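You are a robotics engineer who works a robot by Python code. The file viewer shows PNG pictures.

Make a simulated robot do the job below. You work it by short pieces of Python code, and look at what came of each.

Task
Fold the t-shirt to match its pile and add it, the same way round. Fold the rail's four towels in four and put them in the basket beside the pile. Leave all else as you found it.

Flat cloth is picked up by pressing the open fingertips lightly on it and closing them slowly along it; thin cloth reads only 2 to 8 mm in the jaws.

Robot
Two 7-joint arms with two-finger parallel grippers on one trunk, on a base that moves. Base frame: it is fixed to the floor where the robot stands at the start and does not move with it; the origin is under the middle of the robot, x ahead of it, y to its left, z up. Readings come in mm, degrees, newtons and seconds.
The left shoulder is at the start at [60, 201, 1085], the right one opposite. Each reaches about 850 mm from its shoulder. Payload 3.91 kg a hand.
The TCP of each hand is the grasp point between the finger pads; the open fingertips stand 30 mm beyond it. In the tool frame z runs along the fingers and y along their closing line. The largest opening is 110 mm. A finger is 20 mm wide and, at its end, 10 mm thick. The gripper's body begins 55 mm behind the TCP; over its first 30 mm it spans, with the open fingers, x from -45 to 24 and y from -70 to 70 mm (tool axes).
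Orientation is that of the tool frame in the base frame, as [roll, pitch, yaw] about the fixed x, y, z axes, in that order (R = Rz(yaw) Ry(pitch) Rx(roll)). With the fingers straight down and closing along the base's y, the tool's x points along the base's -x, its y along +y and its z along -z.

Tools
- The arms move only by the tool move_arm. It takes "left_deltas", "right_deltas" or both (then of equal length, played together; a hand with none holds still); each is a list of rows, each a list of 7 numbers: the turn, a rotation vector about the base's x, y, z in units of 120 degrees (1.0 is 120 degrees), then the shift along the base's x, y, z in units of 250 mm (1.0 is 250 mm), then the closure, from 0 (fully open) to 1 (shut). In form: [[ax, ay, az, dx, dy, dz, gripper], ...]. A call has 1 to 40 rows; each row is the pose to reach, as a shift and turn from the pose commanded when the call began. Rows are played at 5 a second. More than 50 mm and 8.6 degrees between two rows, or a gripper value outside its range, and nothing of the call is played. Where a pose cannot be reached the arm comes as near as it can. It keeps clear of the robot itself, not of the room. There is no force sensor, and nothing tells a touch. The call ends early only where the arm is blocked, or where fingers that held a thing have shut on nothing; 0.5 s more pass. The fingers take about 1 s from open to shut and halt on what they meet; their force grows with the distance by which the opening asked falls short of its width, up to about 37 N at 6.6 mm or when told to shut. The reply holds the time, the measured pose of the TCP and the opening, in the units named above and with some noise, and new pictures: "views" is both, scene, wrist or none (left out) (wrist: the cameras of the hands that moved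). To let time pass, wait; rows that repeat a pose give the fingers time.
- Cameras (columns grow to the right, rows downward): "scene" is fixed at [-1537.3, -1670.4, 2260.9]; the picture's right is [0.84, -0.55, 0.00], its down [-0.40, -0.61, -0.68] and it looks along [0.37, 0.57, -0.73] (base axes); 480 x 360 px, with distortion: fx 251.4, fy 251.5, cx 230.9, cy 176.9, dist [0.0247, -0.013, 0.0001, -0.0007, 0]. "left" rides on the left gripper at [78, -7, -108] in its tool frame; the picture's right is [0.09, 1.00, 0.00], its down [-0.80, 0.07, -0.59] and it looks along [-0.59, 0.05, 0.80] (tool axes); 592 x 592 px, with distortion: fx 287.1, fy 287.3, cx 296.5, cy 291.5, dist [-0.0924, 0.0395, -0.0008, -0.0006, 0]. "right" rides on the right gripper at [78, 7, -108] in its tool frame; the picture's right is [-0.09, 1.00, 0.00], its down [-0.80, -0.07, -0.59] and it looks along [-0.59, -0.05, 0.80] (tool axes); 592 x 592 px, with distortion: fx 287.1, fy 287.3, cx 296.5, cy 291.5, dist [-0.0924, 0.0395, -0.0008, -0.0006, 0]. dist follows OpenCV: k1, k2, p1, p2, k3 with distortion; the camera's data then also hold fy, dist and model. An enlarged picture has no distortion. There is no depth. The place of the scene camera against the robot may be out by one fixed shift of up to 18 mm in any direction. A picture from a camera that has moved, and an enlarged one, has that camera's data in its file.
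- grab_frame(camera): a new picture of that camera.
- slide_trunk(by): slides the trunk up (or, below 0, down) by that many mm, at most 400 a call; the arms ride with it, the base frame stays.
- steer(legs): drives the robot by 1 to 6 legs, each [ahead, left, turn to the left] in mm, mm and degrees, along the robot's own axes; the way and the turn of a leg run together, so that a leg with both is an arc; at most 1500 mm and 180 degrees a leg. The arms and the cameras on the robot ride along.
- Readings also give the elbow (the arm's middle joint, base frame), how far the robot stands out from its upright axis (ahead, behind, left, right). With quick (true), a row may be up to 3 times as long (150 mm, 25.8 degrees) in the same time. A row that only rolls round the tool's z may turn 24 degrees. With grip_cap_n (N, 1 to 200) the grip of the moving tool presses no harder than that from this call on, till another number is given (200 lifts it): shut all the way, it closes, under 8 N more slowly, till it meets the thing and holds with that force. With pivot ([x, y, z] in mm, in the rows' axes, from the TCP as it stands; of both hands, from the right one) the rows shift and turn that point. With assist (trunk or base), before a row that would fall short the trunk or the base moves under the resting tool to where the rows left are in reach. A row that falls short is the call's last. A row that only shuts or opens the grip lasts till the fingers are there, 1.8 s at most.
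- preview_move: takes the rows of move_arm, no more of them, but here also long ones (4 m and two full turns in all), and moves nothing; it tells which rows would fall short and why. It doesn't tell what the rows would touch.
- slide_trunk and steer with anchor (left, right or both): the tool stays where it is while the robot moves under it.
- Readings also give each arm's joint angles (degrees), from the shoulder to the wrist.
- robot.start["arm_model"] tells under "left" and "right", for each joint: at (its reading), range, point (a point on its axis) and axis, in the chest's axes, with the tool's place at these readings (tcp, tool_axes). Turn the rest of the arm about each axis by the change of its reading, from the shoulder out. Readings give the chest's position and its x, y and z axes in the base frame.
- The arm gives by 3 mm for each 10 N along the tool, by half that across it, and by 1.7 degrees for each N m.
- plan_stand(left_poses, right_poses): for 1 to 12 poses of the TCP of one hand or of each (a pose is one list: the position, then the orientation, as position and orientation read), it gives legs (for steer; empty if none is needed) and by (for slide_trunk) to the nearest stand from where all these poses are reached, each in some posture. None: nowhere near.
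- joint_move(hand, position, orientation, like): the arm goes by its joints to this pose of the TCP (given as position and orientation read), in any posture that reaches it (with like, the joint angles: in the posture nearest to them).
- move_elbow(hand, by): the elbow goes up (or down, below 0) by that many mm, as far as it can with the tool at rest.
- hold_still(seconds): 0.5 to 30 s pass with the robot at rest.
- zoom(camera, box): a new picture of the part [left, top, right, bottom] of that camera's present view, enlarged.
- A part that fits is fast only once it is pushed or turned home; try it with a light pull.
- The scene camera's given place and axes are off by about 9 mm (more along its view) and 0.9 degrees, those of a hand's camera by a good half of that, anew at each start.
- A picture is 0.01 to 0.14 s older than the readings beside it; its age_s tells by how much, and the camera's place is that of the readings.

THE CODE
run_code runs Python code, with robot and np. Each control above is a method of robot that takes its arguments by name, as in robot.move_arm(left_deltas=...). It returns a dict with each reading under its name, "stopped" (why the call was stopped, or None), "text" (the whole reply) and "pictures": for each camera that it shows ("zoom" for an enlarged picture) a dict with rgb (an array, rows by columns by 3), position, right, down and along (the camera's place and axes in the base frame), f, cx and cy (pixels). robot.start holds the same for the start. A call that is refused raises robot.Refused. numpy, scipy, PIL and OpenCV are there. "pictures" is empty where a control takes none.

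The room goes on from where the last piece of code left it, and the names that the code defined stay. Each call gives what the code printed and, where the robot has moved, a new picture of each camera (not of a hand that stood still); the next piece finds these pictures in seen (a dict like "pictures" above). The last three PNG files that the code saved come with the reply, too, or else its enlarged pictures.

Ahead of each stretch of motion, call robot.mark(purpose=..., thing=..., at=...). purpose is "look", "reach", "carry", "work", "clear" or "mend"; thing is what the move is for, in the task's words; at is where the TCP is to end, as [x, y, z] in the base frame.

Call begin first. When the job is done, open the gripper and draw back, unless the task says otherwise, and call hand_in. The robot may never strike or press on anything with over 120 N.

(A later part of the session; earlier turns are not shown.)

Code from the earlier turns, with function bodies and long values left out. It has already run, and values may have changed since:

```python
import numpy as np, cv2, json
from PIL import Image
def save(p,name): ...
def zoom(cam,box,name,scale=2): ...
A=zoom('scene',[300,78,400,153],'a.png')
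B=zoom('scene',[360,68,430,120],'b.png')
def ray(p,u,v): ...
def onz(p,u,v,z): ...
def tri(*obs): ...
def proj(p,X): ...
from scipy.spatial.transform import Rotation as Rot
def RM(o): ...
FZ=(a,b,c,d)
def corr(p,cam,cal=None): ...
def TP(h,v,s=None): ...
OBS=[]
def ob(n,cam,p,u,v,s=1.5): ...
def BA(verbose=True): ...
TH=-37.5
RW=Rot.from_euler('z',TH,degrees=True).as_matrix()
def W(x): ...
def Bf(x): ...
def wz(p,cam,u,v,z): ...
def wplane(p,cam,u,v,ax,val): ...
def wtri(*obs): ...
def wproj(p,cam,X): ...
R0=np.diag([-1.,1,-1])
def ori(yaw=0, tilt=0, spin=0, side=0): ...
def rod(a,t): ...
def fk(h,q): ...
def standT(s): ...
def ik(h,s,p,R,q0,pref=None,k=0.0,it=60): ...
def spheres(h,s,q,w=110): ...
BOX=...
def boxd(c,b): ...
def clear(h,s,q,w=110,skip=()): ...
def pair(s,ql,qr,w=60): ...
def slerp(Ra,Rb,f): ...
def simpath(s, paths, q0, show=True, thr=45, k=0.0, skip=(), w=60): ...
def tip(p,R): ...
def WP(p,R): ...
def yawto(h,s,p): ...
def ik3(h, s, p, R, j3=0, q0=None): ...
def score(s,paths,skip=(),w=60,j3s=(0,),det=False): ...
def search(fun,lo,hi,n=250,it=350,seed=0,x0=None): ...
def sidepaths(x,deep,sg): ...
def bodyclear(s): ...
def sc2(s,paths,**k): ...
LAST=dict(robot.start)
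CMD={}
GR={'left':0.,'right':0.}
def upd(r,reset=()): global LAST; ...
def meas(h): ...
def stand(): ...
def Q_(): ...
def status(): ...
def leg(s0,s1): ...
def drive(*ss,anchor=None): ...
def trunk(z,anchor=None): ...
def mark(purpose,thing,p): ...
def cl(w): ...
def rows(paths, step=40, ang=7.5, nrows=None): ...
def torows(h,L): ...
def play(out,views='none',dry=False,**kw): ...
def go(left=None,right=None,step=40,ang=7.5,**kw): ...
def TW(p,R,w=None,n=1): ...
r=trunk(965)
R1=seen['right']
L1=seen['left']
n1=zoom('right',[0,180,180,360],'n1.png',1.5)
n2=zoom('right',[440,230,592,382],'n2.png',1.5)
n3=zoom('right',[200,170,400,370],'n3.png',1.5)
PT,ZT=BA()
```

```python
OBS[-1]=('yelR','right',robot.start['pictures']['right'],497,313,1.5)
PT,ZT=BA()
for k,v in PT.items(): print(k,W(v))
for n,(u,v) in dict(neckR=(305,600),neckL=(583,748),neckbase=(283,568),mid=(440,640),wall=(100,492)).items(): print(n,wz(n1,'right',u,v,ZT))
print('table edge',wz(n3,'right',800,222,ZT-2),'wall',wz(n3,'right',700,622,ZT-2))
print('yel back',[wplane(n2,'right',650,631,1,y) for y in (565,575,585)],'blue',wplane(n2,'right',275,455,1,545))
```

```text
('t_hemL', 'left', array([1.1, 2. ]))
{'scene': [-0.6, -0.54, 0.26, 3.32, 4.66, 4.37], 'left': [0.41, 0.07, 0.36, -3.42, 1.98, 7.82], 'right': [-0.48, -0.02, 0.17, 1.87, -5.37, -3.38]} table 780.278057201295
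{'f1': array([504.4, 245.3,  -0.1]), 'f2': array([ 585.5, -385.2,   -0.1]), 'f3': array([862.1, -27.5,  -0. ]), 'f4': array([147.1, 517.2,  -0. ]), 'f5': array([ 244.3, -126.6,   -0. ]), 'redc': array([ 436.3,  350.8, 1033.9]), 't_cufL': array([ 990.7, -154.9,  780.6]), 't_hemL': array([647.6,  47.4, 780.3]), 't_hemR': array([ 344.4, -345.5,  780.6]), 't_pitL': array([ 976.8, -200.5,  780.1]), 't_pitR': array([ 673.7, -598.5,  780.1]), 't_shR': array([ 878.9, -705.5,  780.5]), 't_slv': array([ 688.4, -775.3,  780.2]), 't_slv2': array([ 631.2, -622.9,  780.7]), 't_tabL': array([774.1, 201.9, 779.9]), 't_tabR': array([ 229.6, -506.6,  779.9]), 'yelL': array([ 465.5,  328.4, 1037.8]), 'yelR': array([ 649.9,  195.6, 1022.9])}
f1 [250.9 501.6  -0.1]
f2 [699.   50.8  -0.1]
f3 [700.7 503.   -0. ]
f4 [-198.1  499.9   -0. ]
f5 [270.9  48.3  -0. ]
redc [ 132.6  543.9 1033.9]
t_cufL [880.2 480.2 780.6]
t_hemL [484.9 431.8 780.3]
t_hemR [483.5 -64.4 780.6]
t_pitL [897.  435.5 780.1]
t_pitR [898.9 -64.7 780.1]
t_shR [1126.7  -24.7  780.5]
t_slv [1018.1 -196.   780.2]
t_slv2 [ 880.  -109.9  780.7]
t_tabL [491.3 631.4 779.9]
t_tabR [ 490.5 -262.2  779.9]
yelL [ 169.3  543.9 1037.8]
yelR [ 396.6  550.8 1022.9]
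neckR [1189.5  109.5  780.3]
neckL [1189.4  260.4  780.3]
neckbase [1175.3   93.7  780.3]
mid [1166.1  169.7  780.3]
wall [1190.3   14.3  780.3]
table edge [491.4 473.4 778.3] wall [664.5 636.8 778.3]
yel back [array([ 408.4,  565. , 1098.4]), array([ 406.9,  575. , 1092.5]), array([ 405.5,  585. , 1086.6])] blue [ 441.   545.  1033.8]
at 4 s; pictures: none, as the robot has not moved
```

```python
BOX['table']=([490,-265,760],[1200,635,780]);BOX['wallX']=([1192,-3000,0],[1300,3000,3000])
Rp=[TW((760,350,930),ori(42,30),70),TW((900,440,860),ori(40,43),50),TW((995,513,825),ori(40,45),50)]
Lp=[TW((470,400,960),ori(20,0),70),TW((505,399,870),ori(5,0),50),TW((517,399,825),ori(0,0),50)]
q=simpath(stand(),{'left':Lp,'right':Rp},Q_(),thr=60)
go(Lp,Rp,dry=True);
```

```text
0 l [470 400 990] q [-42  35   0  82 -15  76  15] el [ 168  371 1269]  {'rail': (59, 'body'), 'towels': (40, 'body')} 
0 r [749 340 956] q [ -3  17  -8  99 -32  35  23] el [ 518   38 1271]  {} 
1 l [505 399 900] q [-38  46   2  83 -18  65   3] el [ 222  387 1237]  {'towels': (58, 'body')} 
1 r [884 427 882] q [  5  43  -9  75 -33  17  23] el [ 597  139 1192]  {'shelf': (55, 'wrist')} 
2 l [517 399 855] q [-37  52   2  83 -20  60  -1] el [ 247  394 1217]  {} 
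2 r [979 499 846] q [ 14  68   3  32 -29  32   8] el [ 650  194 1061]  {'shelf': (46, 'wrist')} 
18 rows: every row is in reach
at 4 s; pictures: scene
```

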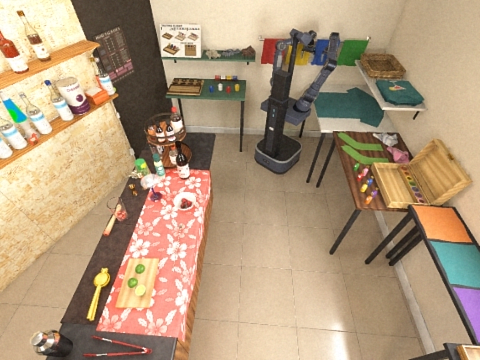

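```python
mark('reach','t-shirt left sleeve and hem corner',(995,513,825))
r=go(Lp[:2],Rp[:2]);status()
```

```text
t 8.2 stand [179.2 102.5  51.9 964.9]
  left tcp [504.1 398.  899.3] tip [504.2 397.9 869.3] d [-0.9 -1.  -0.7] ang 0.3 w 50.0 q [-38  46   3  84 -19  65   3] el [ 219.  388. 1238.] {}
  right tcp [883.2 426.3 881.4] tip [898.9 439.5 859.5] d [-1.1 -0.6 -0.5] ang 0.2 w 50.0 q [  5  42 -10  76 -33  16  23] el [ 594.  138. 1195.] {}
at 8 s; pictures: scene, right, left
```

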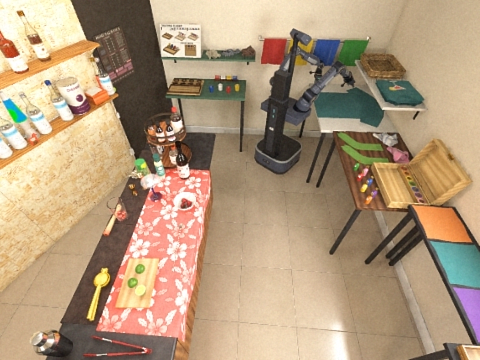

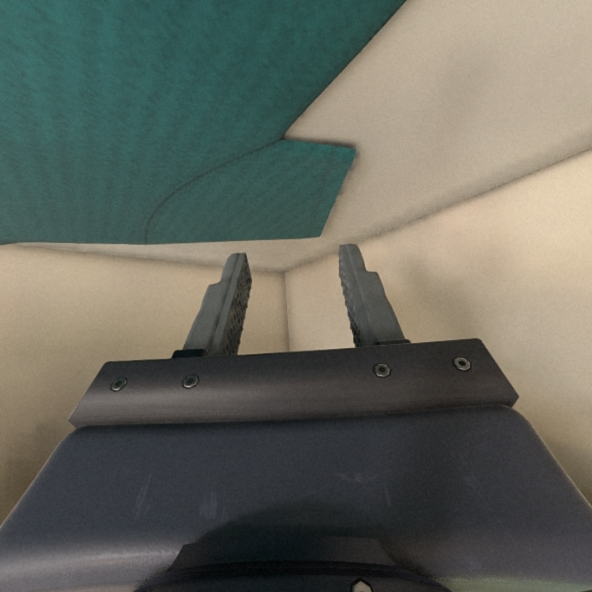

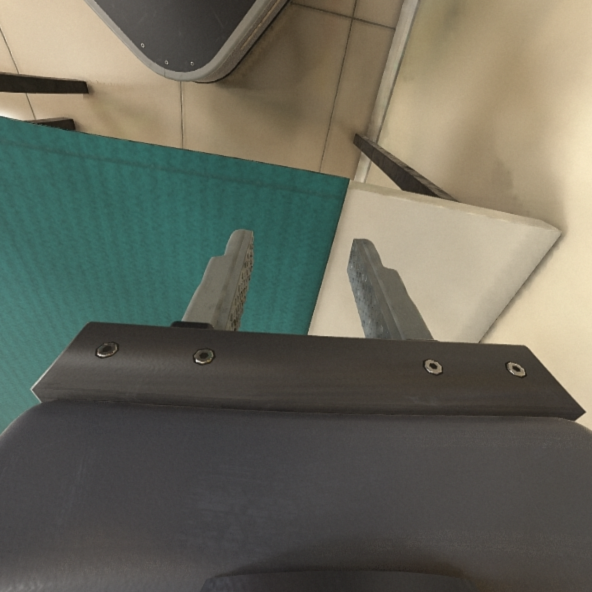

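```python
R2=seen['right'];L2=seen['left']
ob('t_pitL','right',R2,284,138,1);ob('t_cufL','right',R2,356,149,1);ob('t_cuf2','right',R2,321,237,1);ob('t_cuf2','scene',A,540,88,2)
ob('t_hemL','left',L2,349,179,1);ob('t_tabL','left',L2,562,232,2)
PT,ZT=BA()
for k,v in PT.items(): 
    if k[0]=='t':print(k,W(v))
print('corner',wz(R2,'right',284,271,779))
```

```text
('t_hemL', 'left', array([1.2, 1.9]))
{'scene': [-0.59, -0.55, 0.22, 4.41, 4.68, 5.55], 'left': [0.39, 0.14, 0.37, -3.61, 1.96, 7.82], 'right': [-0.52, 0.09, 0.12, 1.58, -5.51, -3.58]} table 780.84775624223
{'f1': array([504.7, 246.5,  -0. ]), 'f2': array([ 586.5, -384. ,   -0.1]), 'f3': array([863.1, -26.1,  -0. ]), 'f4': array([147. , 518.4,  -0. ]), 'f5': array([ 245. , -125.5,   -0. ]), 'redc': array([ 436.3,  351.2, 1034.1]), 't_cuf2': array([1150.7, -165.9,  781.1]), 't_cufL': array([ 991. , -153.2,  781.3]), 't_hemL': array([647.1,  48.3, 780.9]), 't_hemR': array([ 344.8, -344.6,  781.1]), 't_pitL': array([ 977. , -199.6,  780.8]), 't_pitR': array([ 674.4, -597.3,  780.6]), 't_shR': array([ 879.7, -704. ,  781. ]), 't_slv': array([ 689.3, -773.7,  780.7]), 't_slv2': array([ 632. , -621.7,  781.2]), 't_tabL': array([773.3, 201.5, 780.3]), 't_tabR': array([ 230.4, -505.9,  780.4]), 'yelL': array([ 465.4,  328.8, 1038.1]), 'yelR': array([ 649.2,  195.4, 1023.8])}
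t_cuf2 [1013.9  568.9  781.1]
t_cufL [879.5 481.7 781.3]
t_hemL [484.  432.2 780.9]
t_hemR [483.4 -63.5 781.1]
t_pitL [896.6 436.4 780.8]
t_pitR [898.7 -63.3 780.6]
t_shR [1126.4  -23.   781. ]
t_slv [1017.9 -194.2  780.7]
t_slv2 [ 879.9 -108.5  781.2]
t_tabL [490.8 630.6 780.3]
t_tabR [ 490.8 -261.1  780.4]
corner [1175.9  625.   779. ]
at 8 s; pictures: none, as the robot has not moved
```

```python
def CW(c,R,w=None,n=1):
    # waypoint by the lowest fingertip edge
    x=R[:,0];sx=0 if abs(x[2])<.05 else -np.sign(x[2])
    return TW(np.array(c,float)-x*10*sx,R,w,n)
def contact(h):
    p,R=meas(h);x=R[:,0];sx=0 if abs(x[2])<.05 else -np.sign(x[2]);return p+R[:,2]*30+x*10*sx
Rr=ori(38,45);Rl=ori(0,0)
mark('reach','t-shirt left sleeve and hem corner',tip((1003,523,786),Rr))
r=go([CW((517,399,815),Rl),CW((517,399,790),Rl),CW((517,399,779),Rl,None,2)],[CW((988,511,812),Rr),CW((998,519,790),Rr),CW((998,519,779),Rr,None,2)]);status();print(contact('left'),contact('right'))
```

```text
t 10.0 stand [179.2 102.5  51.9 965.2]
  left tcp [516.2 398.8 812.1] tip [516.2 398.6 782.1] d [-0.8 -0.2  3.1] ang 0.4 w 50.0 q [-35  55   2  85 -22  54   0] el [ 262.  399. 1202.] {}
  right tcp [986.7 510.4 809.6] tip [1003.3  523.6  788.4] d [-0.2  0.1  2.3] ang 0.3 w 50.0 q [ 13  75   1  24 -28  32   9] el [ 648.  212. 1024.] {'table': (28, 'cam')}
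[516.2 398.6 782.1] [997.8 519.2 781.3]
at 10 s; pictures: scene, right, left
```

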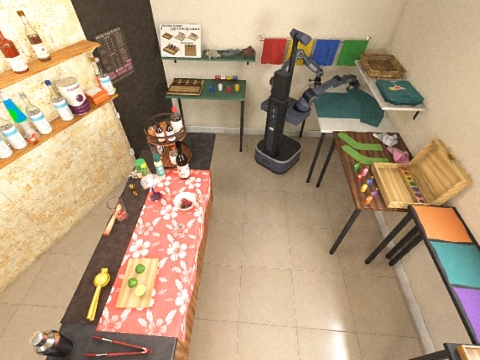

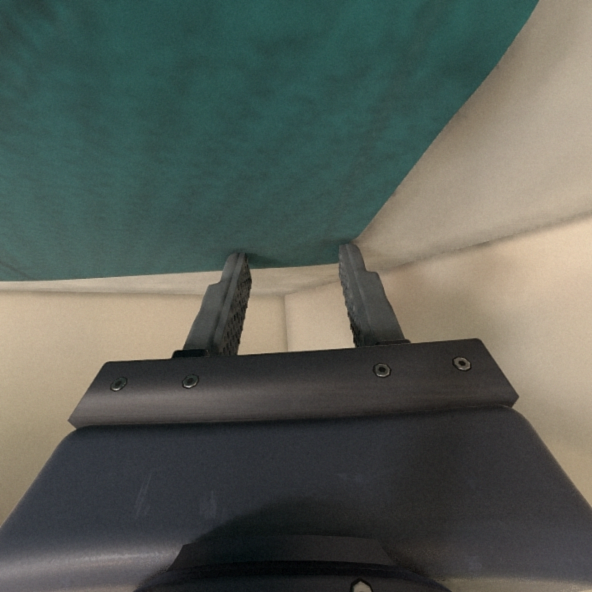

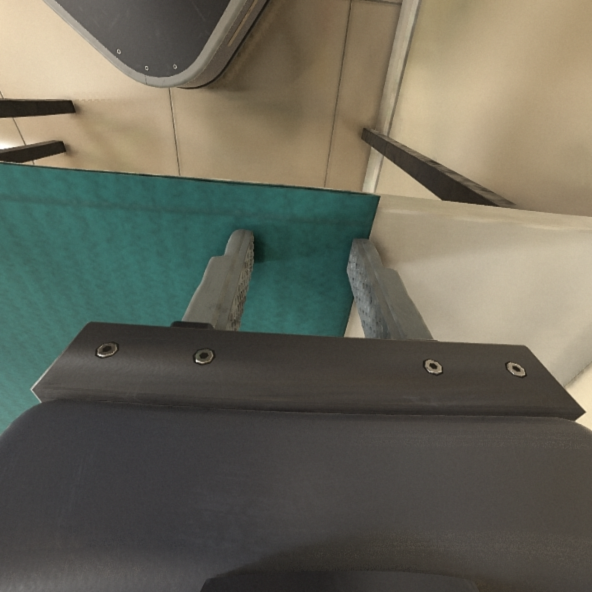

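```python
def pinch(shift,w0,n=7,**kw):
    # shift {hand: vector the TCP moves while closing}
    out={}
    for h,v in shift.items():
        p,R=CMD[h];v=np.array(v,float);L=[]
        for k in range(1,n+1):
            w=w0+(13-w0)*k/n;L.append((p+v*(w0-(w0+(13-w0)*(k-1)/n))/w0,R,cl(w)))
        L+= [(p+v*(w0-10)/w0,R,1.),(p+v*(w0-4)/w0,R,1.),(p+v*(w0-4)/w0,R,1.)]
        out[h]=L
    return play(out,**kw)
mark('work','t-shirt left side',tip((1015,505,786),Rr))
r=pinch({'left':-25*Rl[:,1],'right':-25*Rr[:,1]},50);status()
```

```text
t 12.6 stand [179.2 102.5  51.9 965. ]
  left tcp [516.8 376.9 812.3] tip [517.  376.9 782.3] d [-0.2  0.9  3.3] ang 0.3 w 4.1 q [-38  55   2  87 -22  53   3] el [ 264.  388. 1205.] {}
  right tcp [1000.4  493.6  809.4] tip [1017.1  506.9  788.4] d [-0.7  1.4  2.1] ang 0.7 w 4.1 q [ 16  74   3  24 -26  32   6] el [ 655.  200. 1023.] {'table': (27, 'cam')}
at 13 s; pictures: scene, right, left
```

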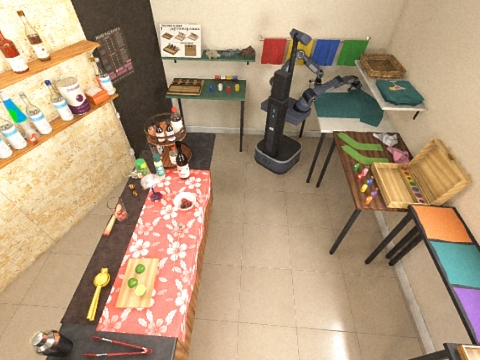

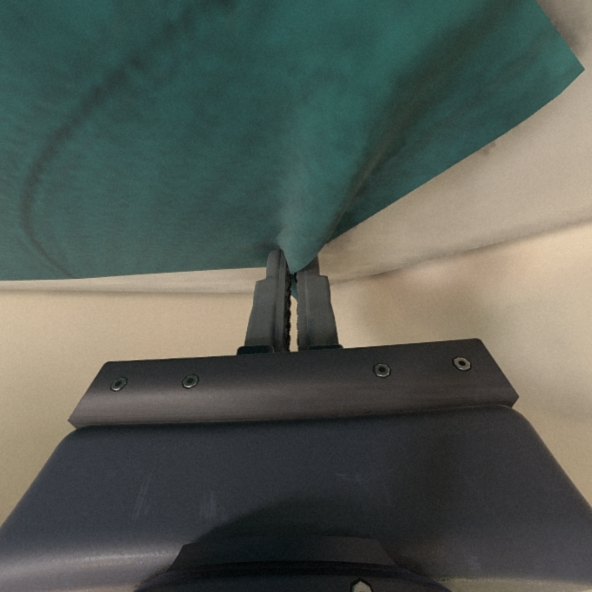

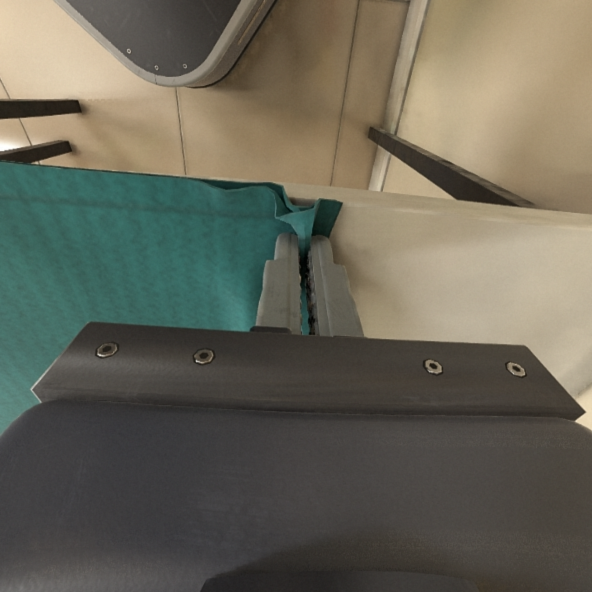

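```python
cL=contact('left');cR=contact('right');print(cL,cR)
YF=324
def arc(c0,c1,h,Rs,n=8,p=1.0):
    out=[]
    for k in range(1,n+1):
        ph=np.pi*k/n;f=(1-np.cos(ph))/2;c=np.array(c0,float)+(np.array(c1,float)-c0)*f;c[2]+=h*np.sin(ph)**p
        t=k/n*(len(Rs)-1);i=min(int(t),len(Rs)-2)
        out.append(CW(c,slerp(Rs[i],Rs[i+1],t-i),None,2))
    return out
for yaw,hh,tm in ((0,105,58),(-10,115,62)):
    Lp=arc(cL,(517,274,790),42,[Rl,ori(0,0,0,10),ori(0,0,0,25)])
    Rp=arc(cR,(1013,150,792),hh,[Rr,ori(20,tm),ori(yaw,45)])
    q=simpath(stand(),{'left':Lp,'right':Rp},Q_(),thr=50,w=5)
print(ori(0,0,0,25)[:,2])
```

```text
[517.  376.9 782.3] [1011.6  502.6  781.2]
0 l [517 372 829] q [-40  54   1  86 -23  55   5] el [ 262  376 1213]  {} 
0 r [998 481 849] q [ 12  67  -5  34 -29  27  17] el [ 645  197 1068]  {'table': (32, 'cam')} 
1 l [517 359 843] q [-44  53   0  87 -24  57   8] el [ 259  361 1222]  {} 
1 r [997 443 884] q [  9  58 -14  49 -32  20  28] el [ 628  183 1121]  {'shelf': (35, 'fore')} 
2 l [517 341 853] q [-48  52   0  87 -25  58  11] el [ 258  343 1228]  {} 
2 r [995 386 907] q [  4  50 -26  63 -34  11  38] el [ 605  171 1164]  {'shelf': (28, 'wrist'), 'basket': (46, 'fore')} 
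3 l [517 320 858] q [-52  53  -1  87 -25  59  15] el [ 259  324 1231]  {} 
3 r [993 319 916] q [ -2  46 -40  75 -33   0  44] el [ 581  169 1190]  {'shelf': (28, 'wrist'), 'basket': (47, 'wrist')} 
4 l [517 299 856] q [-57  54  -2  88 -27  59  20] el [ 264  300 1231]  {} 
4 r [995 254 911] q [  3  40 -38  80 -34   2  43] el [ 585  136 1204]  {'shelf': (26, 'wrist'), 'basket': (45, 'wrist')} (47, 'wrist', 'upper')
5 l [517 280 847] q [-61  56  -4  87 -29  60  24] el [ 271  277 1226]  {} 
5 r [996 198 891] q [  8  38 -37  82 -34   2  43] el [ 594  116 1205]  {'shelf': (27, 'wrist'), 'basket': (46, 'fore')} (35, 'wrist', 'upper')
6 l [517 267 834] q [-65  59  -5  87 -30  60  28] el [ 280  254 1218]  {} 
6 r [997 162 859] q [ 11  40 -37  83 -32   3  44] el [ 606  113 1194]  {'shelf': (33, 'fore')} (20, 'wrist', 'upper')
7 l [517 261 817] q [-68  62  -7  87 -32  59  32] el [ 289  235 1208]  {} 
7 r [999 150 820] q [ 12  45 -38  81 -29   5  47] el [ 620  129 1171]  {'shelf': (45, 'fore'), 'table': (36, 'cam')} (-1, 'fore', 'upper')
0 l [517 372 829] q [-40  54   1  86 -23  55   5] el [ 262  376 1213]  {} 
0 r [998 480 853] q [ 12  66  -6  36 -30  26  19] el [ 644  197 1073]  {'table': (32, 'cam')} 
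1 l [517 359 843] q [-44  53   0  87 -24  57   8] el [ 259  361 1222]  {} 
1 r [996 442 890] q [  7  57 -17  51 -33  17  31] el [ 622  186 1128]  {'shelf': (36, 'fore')} 
2 l [517 341 853] q [-48  52   0  87 -25  58  11] el [ 258  343 1228]  {} 
2 r [994 386 915] q [  0  50 -32  65 -33   6  41] el [ 593  182 1169]  {'shelf': (30, 'wrist'), 'basket': (49, 'wrist')} 
3 l [517 320 858] q [-52  53  -1  87 -25  59  15] el [ 259  324 1231]  {} 
3 r [992 319 925] q [ -7  48 -49  77 -29  -6  47] el [ 566  191 1188]  {'shelf': (31, 'wrist')} (32, 'wrist', 'upper')
4 l [517 299 856] q [-57  54  -2  88 -27  59  20] el [ 264  300 1231]  {} 
4 r [993 254 919] q [ -4  43 -49  81 -30  -2  47] el [ 569  165 1202]  {'shelf': (30, 'wrist'), 'basket': (49, 'wrist')} (31, 'wrist', 'upper')
5 l [517 280 847] q [-61  56  -4  87 -29  60  24] el [ 271  277 1226]  {} 
5 r [995 200 898] q [ -1  42 -49  83 -28   1  48] el [ 579  152 1201]  {'shelf': (31, 'wrist')} (15, 'fore', 'upper')
6 l [517 267 834] q [-65  59  -5  87 -30  60  28] el [ 280  254 1218]  {} 
6 r [997 164 863] q [  3  45 -49  82 -26   5  51] el [ 594  155 1186]  {'shelf': (39, 'fore')} (-5, 'fore', 'upper')
7 l [517 261 817] q [-68  62  -7  87 -32  59  32] el [ 289  235 1208]  {} 
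7 r [999 152 820] q [  5  51 -48  78 -22  11  55] el [ 610  171 1157]  {'shelf': (48, 'fore'), 'table': (36, 'cam')} (-23, 'fore', 'upper')
[ 0.   0.4 -0.9]
at 13 s; pictures: none, as the robot has not moved
```

```python
Lp=arc(cL,(517,274,790),42,[Rl,Rl])
Rp=arc(cR,(1013,150,792),100,[Rr,ori(28,56),ori(14,45)])
q=simpath(stand(),{'left':Lp,'right':Rp},Q_(),thr=50,w=5)
go(Lp,Rp,dry=True);
```

```text
0 l [517 373 829] q [-38  54   3  86 -21  55   3] el [ 260  385 1211]  {} 
0 r [999 480 847] q [ 14  67  -2  34 -28  28  13] el [ 650  192 1065]  {'table': (32, 'cam')} 
1 l [517 362 843] q [-40  53   3  86 -21  57   4] el [ 255  379 1217]  {} 
1 r [998 442 880] q [ 13  57  -7  48 -30  21  19] el [ 640  168 1117]  {'shelf': (32, 'fore')} 
2 l [517 345 853] q [-42  52   4  86 -20  58   5] el [ 253  370 1223]  {} 
2 r [996 385 903] q [ 13  48 -12  62 -31  12  23] el [ 626  138 1160]  {'shelf': (20, 'fore'), 'basket': (38, 'fore')} 
3 l [517 325 858] q [-44  52   4  87 -20  59   8] el [ 253  361 1226]  {} 
3 r [995 317 912] q [ 14  40 -17  74 -32   3  25] el [ 613  107 1189]  {'shelf': (20, 'fore'), 'basket': (38, 'fore')} 
4 l [517 306 856] q [-46  52   4  87 -19  58  10] el [ 256  351 1227]  {} 
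4 r [996 251 907] q [ 22  35 -12  79 -33   4  22] el [ 613   67 1200]  {'shelf': (18, 'fore'), 'basket': (35, 'fore')} 
5 l [517 289 849] q [-48  53   4  88 -19  57  12] el [ 262  343 1225]  {} 
5 r [997 195 888] q [ 29  33  -9  82 -33   4  20] el [ 616   39 1200]  {'shelf': (19, 'fore'), 'basket': (36, 'fore')} 
6 l [517 278 836] q [-49  55   4  88 -19  55  13] el [ 269  337 1220]  {} 
6 r [998 159 857] q [ 33  35  -9  83 -32   3  21] el [ 625   32 1192]  {'shelf': (25, 'fore'), 'basket': (43, 'fore')} 
7 l [517 274 820] q [-49  56   4  89 -20  53  14] el [ 277  335 1214]  {} 
7 r [999 147 820] q [ 31  39 -15  81 -30   3  24] el [ 637   50 1176]  {'shelf': (41, 'fore'), 'table': (36, 'cam')} 
16 rows: every row is in reach
at 13 s; pictures: scene
```

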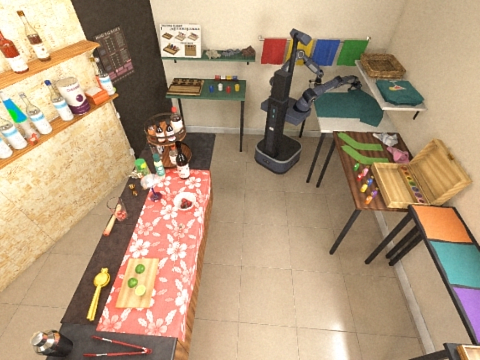

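```python
Rp=arc(cR,(1013,150,792),98,[Rr,ori(22,60),ori(9,47)])
q=simpath(stand(),{'left':Lp,'right':Rp},Q_(),thr=35,w=5)
mark('work','t-shirt left side',Rp[-1][0])
r=go(Lp[:4],Rp[:4]);status()
A1=zoom('scene',[300,70,400,145],'a.png')
```

```text
0 l [517 373 829] q [-38  54   3  86 -21  55   3] el [ 260  385 1211]  {} 
0 r [998 480 846] q [ 12  67  -5  35 -29  26  17] el [ 646  196 1069]  {'table': (31, 'cam')} 
1 l [517 362 843] q [-40  53   3  86 -21  57   4] el [ 255  379 1217]  {} 
1 r [996 442 878] q [  9  58 -15  50 -32  17  28] el [ 628  183 1121]  {} 
2 l [517 345 853] q [-42  52   4  86 -20  58   5] el [ 253  370 1223]  {} 
2 r [994 385 900] q [  4  50 -28  64 -33   6  37] el [ 604  174 1163]  {} 
3 l [517 325 858] q [-44  52   4  87 -20  59   8] el [ 253  361 1226]  {} 
3 r [993 318 908] q [ -2  47 -42  77 -30  -6  41] el [ 582  174 1186]  {} 
4 l [517 306 856] q [-46  52   4  87 -19  58  10] el [ 256  351 1227]  {} 
4 r [994 252 904] q [  5  40 -37  82 -34  -4  40] el [ 590  130 1202]  {} 
5 l [517 289 849] q [-48  53   4  88 -19  57  12] el [ 262  343 1225]  {} 
5 r [995 197 886] q [ 12  37 -32  84 -37  -3  39] el [ 601   98 1205]  {} 
6 l [517 278 836] q [-49  55   4  88 -19  55  13] el [ 269  337 1220]  {} 
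6 r [997 160 856] q [ 18  38 -29  85 -38  -3  39] el [ 614   85 1195]  {} 
7 l [517 274 820] q [-49  56   4  89 -20  53  14] el [ 277  335 1214]  {} 
7 r [998 148 820] q [ 20  42 -30  83 -36  -1  41] el [ 628   95 1177]  {'table': (31, 'cam')} 
t 14.9 stand [179.3 102.6  51.9 964.9]
  left tcp [516.  324.8 858.1] tip [516.  324.6 828.1] d [-0.9 -0.7 -0.1] ang 0.3 w 4.1 q [-44  51   4  87 -20  58   8] el [ 250.  361. 1227.] {}
  right tcp [992.3 317.8 907.1] tip [1016.4  327.6  892.2] d [-0.6 -0.6 -1.2] ang 0.2 w 4.1 q [ -2  47 -43  78 -29  -6  41] el [ 579.  176. 1187.] {}
at 15 s; pictures: scene, right, left, a.png
```

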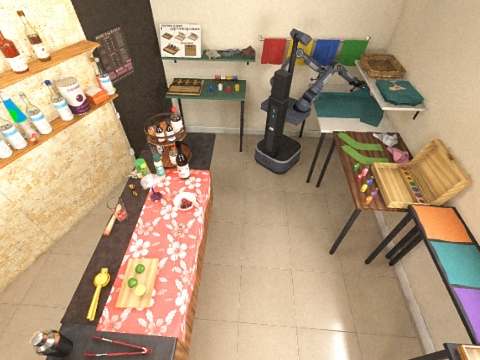

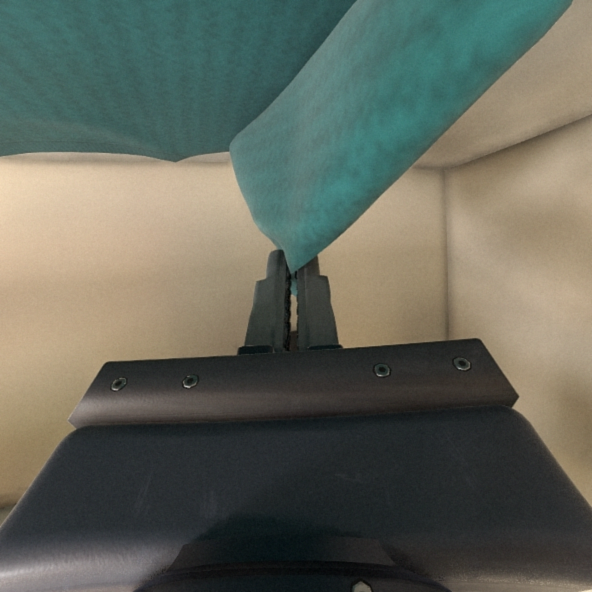

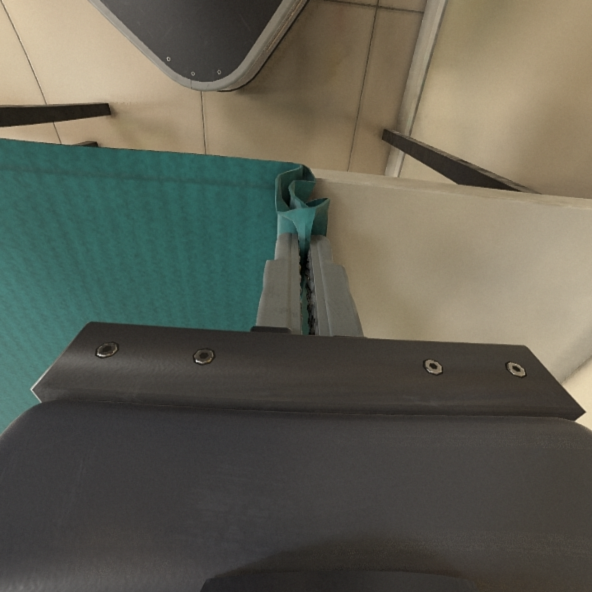

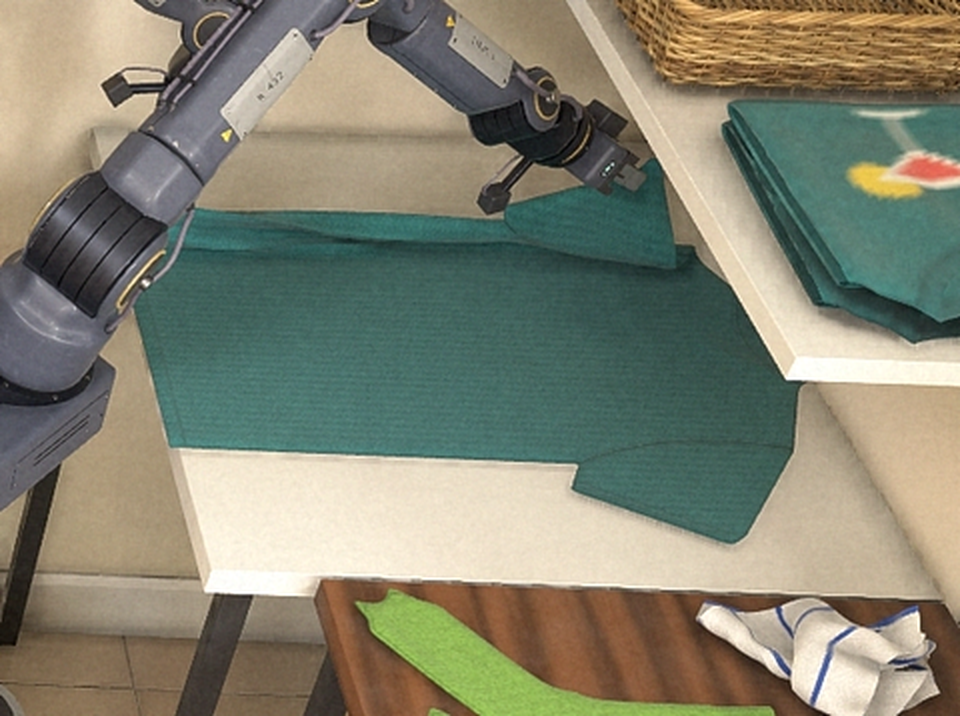

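```python
r=go(Lp[4:],Rp[4:]);status()
A1=zoom('scene',[300,70,400,145],'a.png')
```

```text
t 18.3 stand [179.2 102.5  51.9 965. ]
  left tcp [515.8 272.9 820.5] tip [515.8 272.8 790.5] d [-1.2 -1.1  0.5] ang 0.2 w 4.1 q [-49  56   4  90 -20  52  14] el [ 274.  335. 1216.] {}
  right tcp [996.7 147.1 819.1] tip [1018.4  150.6  798.6] d [-1.4 -0.5 -0.7] ang 0.1 w 4.1 q [ 19  41 -31  84 -33  -2  38] el [ 625.   95. 1179.] {'table': (32, 'cam')}
at 18 s; pictures: scene, right, left, a.png
```

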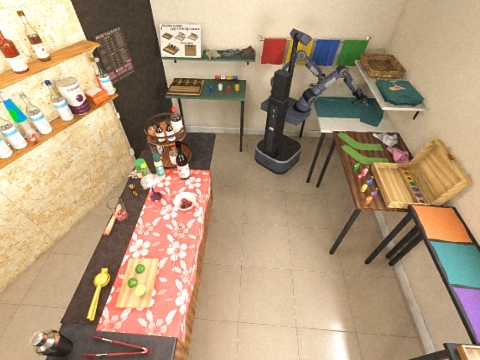

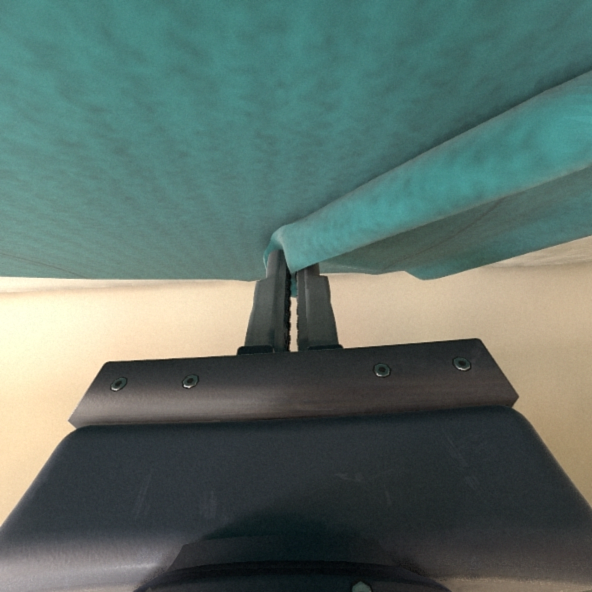

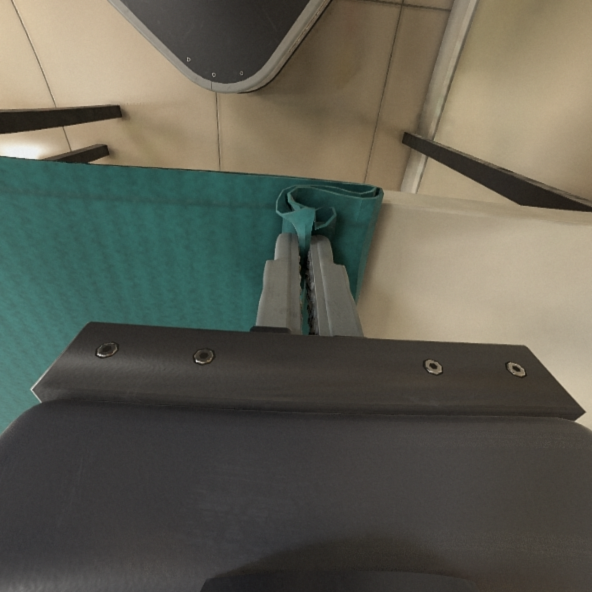

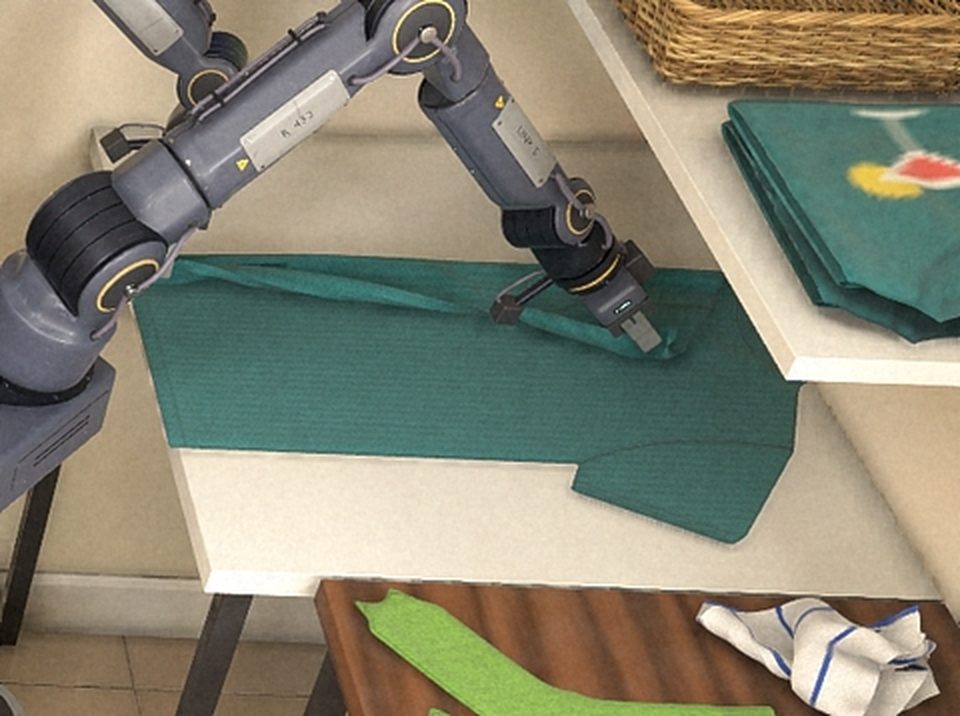

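```python
for uv in((180,254),(330,254),(500,258),(720,268)):print(wz(A1,'scene',*uv,786))
print(wz(seen['left'],'left',383,192,784),wz(seen['left'],'left',360,295,784))
print('right side',wz(A1,'scene',170,447,781),wz(A1,'scene',577,464,781),wz(A1,'scene',738,544,781))
```

```text
[548.1 323.9 786. ]
[718.8 334.5 786. ]
[909.7 337.6 786. ]
[1151.7  331.   786. ]
[483.1 309.8 784. ] [545.8 311.9 784. ]
right side [481.6 -56.1 781. ] [895.  -59.9 781. ] [1018.  -188.5  781. ]
at 18 s; pictures: none, as the robot has not moved
```

```python
Rr2=ori(9,47)
mark('clear','t-shirt left side',(850,100,900))
Lp=[CW((517,274,791),Rl,22,2),CW((517,225,794),Rl,30,3),CW((530,195,880),Rl,50,2)]
Rp=[CW((1013,150,792),Rr2,22,2),CW((1008,100,796),Rr2,30,3),CW((930,40,850),ori(0,47),50,2)]
q=simpath(stand(),{'left':Lp,'right':Rp},Q_(),thr=35,w=30)
```

```text
0 l [517 274 821] q [-49  56   4  89 -20  53  14] el [ 276  335 1215]  {} 
0 r [998 148 820] q [ 20  42 -30  83 -33  -1  38] el [ 628   94 1177]  {'table': (31, 'cam')} 
1 l [517 225 824] q [-54  57   5  88 -18  53  19] el [ 281  308 1216]  {} 
1 r [993  98 824] q [ 29  37 -23  86 -38  -3  36] el [ 628   50 1187]  {'table': (31, 'cam')} 
2 l [530 195 910] q [-58  53   7  79 -16  67  20] el [ 260  294 1235]  {} 
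2 r [915  40 878] q [  8  24 -49 105 -29  -6  35] el [ 556   58 1248]  {}
at 18 s; pictures: none, as the robot has not moved
```

```python
r=go(Lp,Rp);status()
A1=zoom('scene',[300,70,400,145],'a.png')
```

```text
t 20.6 stand [179.2 102.5  51.9 964.5]
  left tcp [529.3 193.6 910.7] tip [529.3 193.7 880.7] d [-0.7 -1.4  0.7] ang 0.2 w 50.3 q [-59  53   7  79 -16  68  20] el [ 257.  294. 1236.] {}
  right tcp [913.8  39.5 876.9] tip [935.7  39.7 856.4] d [-1.1 -0.5 -0.9] ang 0.3 w 50.0 q [  6  24 -51 106 -34  -6  40] el [ 553.   60. 1249.] {}
at 21 s; pictures: scene, right, left, a.png
```

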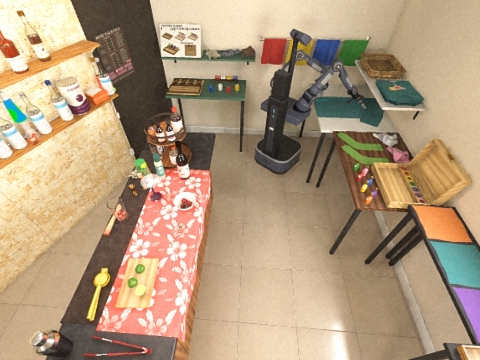

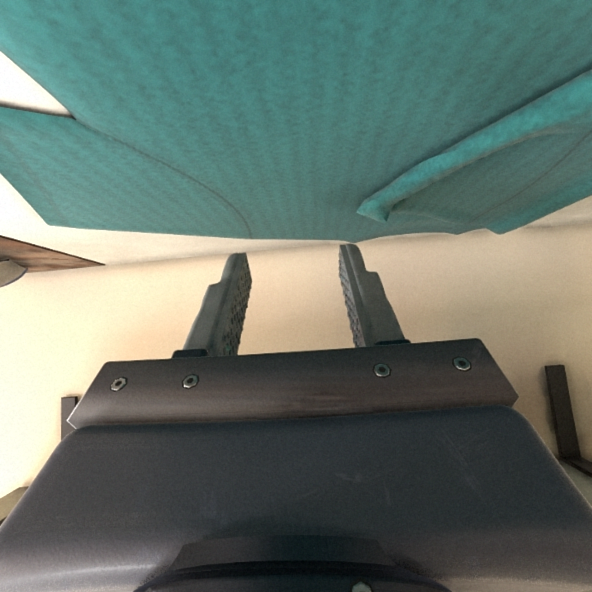

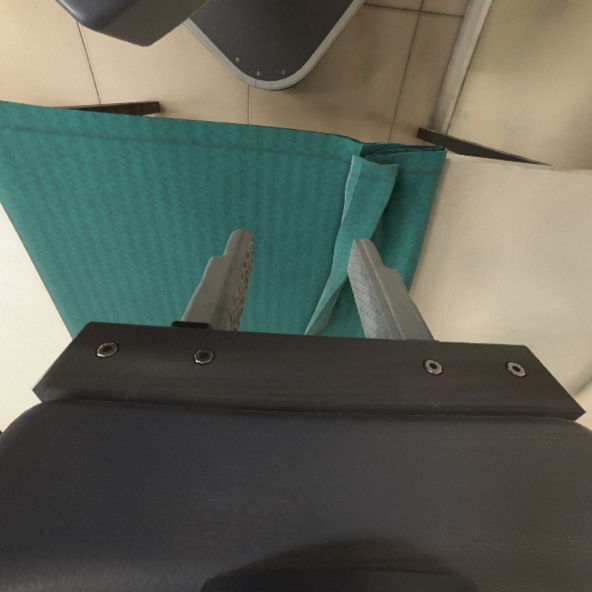

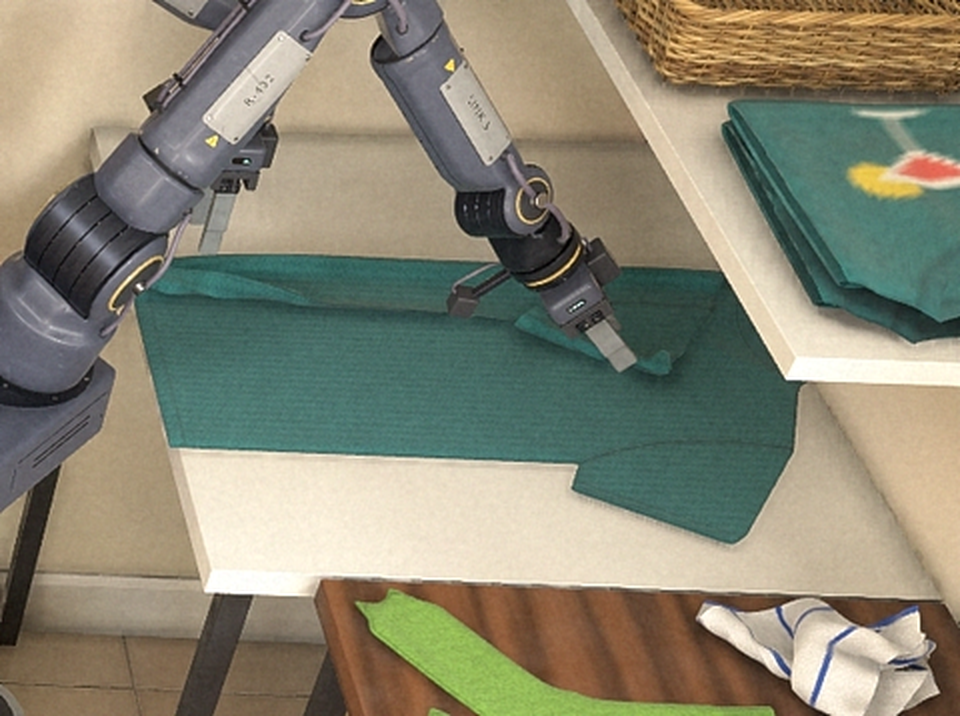

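```python
def plan(p,cam,z,xr=(440,1220),yr=(-300,640),sc=1.,name=None,grid=50):
    # plan view as the robot sees it: X up, Y left
    c=corr(p,cam);xs=np.arange(xr[1],xr[0],-1/sc);ys=np.arange(yr[1],yr[0],-1/sc)
    X,Y=np.meshgrid(xs,ys,indexing='ij');P=np.stack([X,Y,np.full_like(X,z)],-1)@RW.T-c['position']
    dz=P@c['along'];x=P@c['right']/dz;y=P@c['down']/dz;bad=(dz<1)|(x*x+y*y>3.5)
    if c.get('dist') is not None:
        k1,k2,p1,p2,k3=c['dist'];r2=x*x+y*y;s=1+k1*r2+k2*r2*r2
        x,y=x*s+2*p1*x*y+p2*(r2+2*x*x),y*s+p1*(r2+2*y*y)+2*p2*x*y
    u=(c['cx']+c['f']*x).astype('f4');v=(c['cy']+c.get('fy',c['f'])*y).astype('f4');u[bad]=-5
    im=cv2.remap(np.ascontiguousarray(p['rgb']),u,v,cv2.INTER_LINEAR);ov=im.copy()
    for gx in range(int(np.ceil(xr[0]/grid))*grid,int(xr[1])+1,grid):
        r=int((xr[1]-gx)*sc);cv2.line(ov,(0,r),(im.shape[1],r),(255,255,255),1);cv2.putText(im,str(gx),(0,r-2),0,.4,(255,0,0),1);cv2.putText(ov,str(gx),(0,r-2),0,.4,(255,0,0),1)
    for gy in range(int(np.ceil(yr[0]/grid))*grid,int(yr[1])+1,grid):
        r=int((yr[1]-gy)*sc);cv2.line(ov,(r,0),(r,im.shape[0]),(255,255,255),1);cv2.putText(im,str(gy),(r+2,12),0,.4,(255,0,0),1);cv2.putText(ov,str(gy),(r+2,12),0,.4,(255,0,0),1)
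    im=cv2.addWeighted(im,.7,ov,.3,0)
    if name: Image.fromarray(im).save(name)
    return im
plan(A1,'scene',783,name='p.png')
R3=seen['right']
print('bracket',[wplane(R3,'right',u,v,0,1185) for u,v in((554,366),(567,455),(69,398))],wplane(B,'scene',737,700,0,1185),wplane(B,'scene',795,595,0,1185))
zoom('right',[500,340,592,500],'br.png',1)
def sidepaths2(x):
    s=tuple(x[:4])
    D=[((1003,-148,789),x[4],45),((1010,46,885),(x[4]+x[6])/2,58),((1013,215,795),x[6],46)]
    N=[(517,-30,782),(517,46,830),(517,100,792)]
    return s,{'right':[WP(p,ori(y,t)) for p,y,t in D],'left':[WP(p,ori(0,0)) for p in N]}
pop=search(lambda x:sc2(*sidepaths2(x),j3s=(-20,0)),[150,-50,-10,950,-35,0,0],[300,150,40,1000,-10,1,40],n=40,it=200,x0=[240,0,14,965,-20,0,29])
[print('  ',f,np.round(x),bodyclear(x[:4])) for f,x in pop[:3]];X2=pop[0][1]
```

```text
bracket [array([1185. ,  377.9,  976.8]), array([1185. ,  375.4, 1094. ]), array([1185. , -328.2,  979.9])] [1185.  -346.1  987.5] [1185.  -340.4 1058.2]
   (52, 'shelfwrist', 'right', 1) [233.  -8.  14. 963. -13.   0.  31.] (52, 'base-leg', (533, -247), 0)
   (42, 'wristupper', '', 0) [219. -37.  21. 983. -33.   1.  20.] (48, 'chest-table', '', 0)
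   (36, 'wristupper', '', 2) [248.   5.  13. 989. -19.   1.  16.] (39, 'chest-table', '', 0)
at 21 s; pictures: p.png, br.png
```

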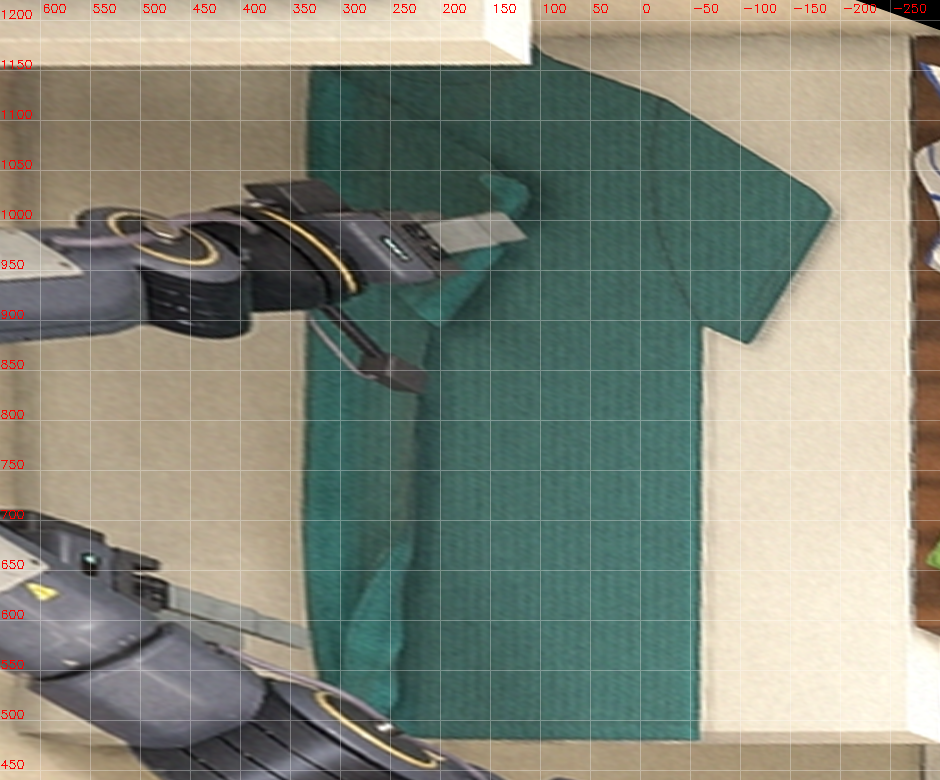

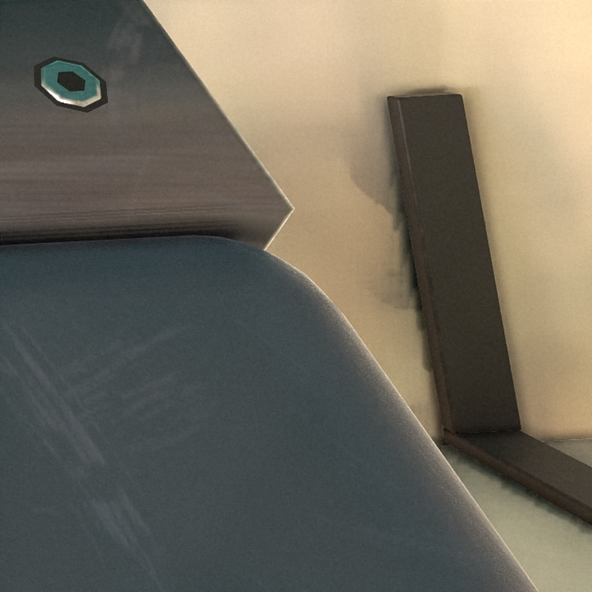

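```python
def simdrive(s0,s1,q0,anchor=('left','right'),thr=45,n=8,w=50,skip=()):
    q={h:np.array(q0[h],float) for h in q0};Rs,ts=standT(s0);T={h:(Rs@fk(h,q[h])[0]+ts,Rs@fk(h,q[h])[1]) for h in q}
    worst={h:{} for h in q};pw=(1e9,);bw=(1e9,);err=0
    for f in np.linspace(0,1,n+1)[1:]:
        s=tuple(np.array(s0)+(np.array(s1)-np.array(s0))*f)
        for h in q:
            if h in anchor: q[h],e=ik(h,s,*T[h],q[h]);err=max(err,e)
            for kk,v in clear(h,s,q[h],w,skip).items():
                if v[0]<worst[h].get(kk,(thr,))[0]: worst[h][kk]=v
        pw=min(pw,pair(s,q['left'],q['right'],w));bw=min(bw,bodyclear(s))
    Rs,ts=standT(s1)
    for h in q: print('drive',h[0],np.round(q[h]).astype(int),'tcp',np.round(Rs@fk(h,q[h])[0]+ts),'el',np.round(Rs@fk(h,q[h])[2][3]+ts),worst[h])
    print('  pair',pw,'body',bw,'err %.1f'%err)
    return q
S2=(228,-5,14,965)
q=simdrive(stand(),S2,Q_())
Rr=ori(-25,45)
Lp=[CW((520,30,850),Rl,40),CW((517,-35,795),Rl,40),CW((517,-35,779),Rl,40)]
Rp=[CW((960,-90,830),ori(-15,46),40),CW((1003,-151,795),Rr,40),CW((1003,-151,779),Rr,40)]
Lp2=arc((517,-17,782),(517,108,790),52,[Rl,Rl]);Rp2=arc((1010,-135,782),(1012,226,795),100,[Rr,ori(0,60),ori(20,47)])
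q=simpath(S2,{'left':Lp+Lp2,'right':Rp+Rp2},q,thr=40,w=30)
```

```text
drive l [-34  14 -11 119 -19  56  22] tcp [529. 194. 912.] el [ 286.  288. 1289.] {}
drive r [-43  59 -48  83 -17  12  49] tcp [913.  39. 879.] el [ 509.  -11. 1195.] {}
  pair (48, 'wrist', 'upper') body (41, 'chest-table', '', 0) err 0.1
0 l [520  30 880] q [-51  32  -3 114 -15  51  46] el [ 351  202 1283]  {} 
0 r [946 -86 858] q [-33  60 -52  82 -15  13  51] el [ 548  -37 1180]  {} (-10, 'wrist', 'upper')
1 l [517 -35 825] q [-57  45  -2 110 -15  43  53] el [ 389  135 1258]  {} 
1 r [ 990 -145  823] q [-22  66 -51  69 -12  19  54] el [ 596  -54 1133]  {'table': (39, 'cam')} (-38, 'wrist', 'upper')
2 l [517 -35 809] q [-56  47  -3 110 -15  40  53] el [ 397  127 1252]  {} 
2 r [ 990 -145  807] q [-22  68 -51  69 -12  18  55] el [ 600  -50 1123]  {'table': (23, 'cam')} (-38, 'wrist', 'upper')
3 l [517 -12 832] q [-55  42  -3 112 -15  43  51] el [ 383  153 1265]  {} 
3 r [ 995 -116  848] q [-26  65 -52  71 -14  15  53] el [ 583  -46 1146]  {'table': (28, 'cam')} (-33, 'wrist', 'upper')
4 l [517   1 850] q [-54  38  -3 113 -15  46  49] el [ 372  171 1273]  {} 
4 r [993 -79 881] q [-30  63 -53  73 -16  11  51] el [ 564  -35 1162]  {} (-24, 'wrist', 'upper')
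5 l [517  22 863] q [-52  34  -3 115 -15  47  47] el [ 361  190 1279]  {} 
5 r [991 -22 903] q [-35  64 -54  73 -16   9  52] el [ 546  -13 1164]  {} (-30, 'wrist', 'upper')
6 l [517  45 868] q [-50  31  -4 117 -16  48  44] el [ 352  207 1283]  {} 
6 r [990  45 912] q [-40  69 -56  70 -16   7  53] el [ 533   15 1150]  {} (-37, 'wrist', 'upper')
7 l [517  69 866] q [-47  29  -5 119 -17  47  42] el [ 347  221 1284]  {} 
7 r [992 113 908] q [-37  70 -47  59 -17  16  48] el [ 545   12 1139]  {'shelf': (39, 'wrist')} (-34, 'wrist', 'upper')
8 l [517  90 856] q [-45  28  -6 122 -18  44  39] el [ 348  229 1283]  {} 
8 r [994 170 890] q [-33  75 -38  46 -17  23  42] el [ 565   13 1110]  {'shelf': (39, 'wrist')} (-25, 'wrist', 'upper')
9 l [517 103 840] q [-43  30  -7 123 -19  41  38] el [ 356  230 1280]  {} 
9 r [996 208 860] q [-29  81 -30  34 -15  29  35] el [ 586   12 1072]  {} (-15, 'wrist', 'upper')
10 l [517 108 820] q [-42  32  -8 125 -21  37  38] el [ 370  224 1275]  {} 
10 r [998 221 823] q [-24  85 -24  27 -14  31  25] el [ 603    5 1038]  {'table': (34, 'cam')} (0, 'wrist', 'upper')
at 21 s; pictures: none, as the robot has not moved
```

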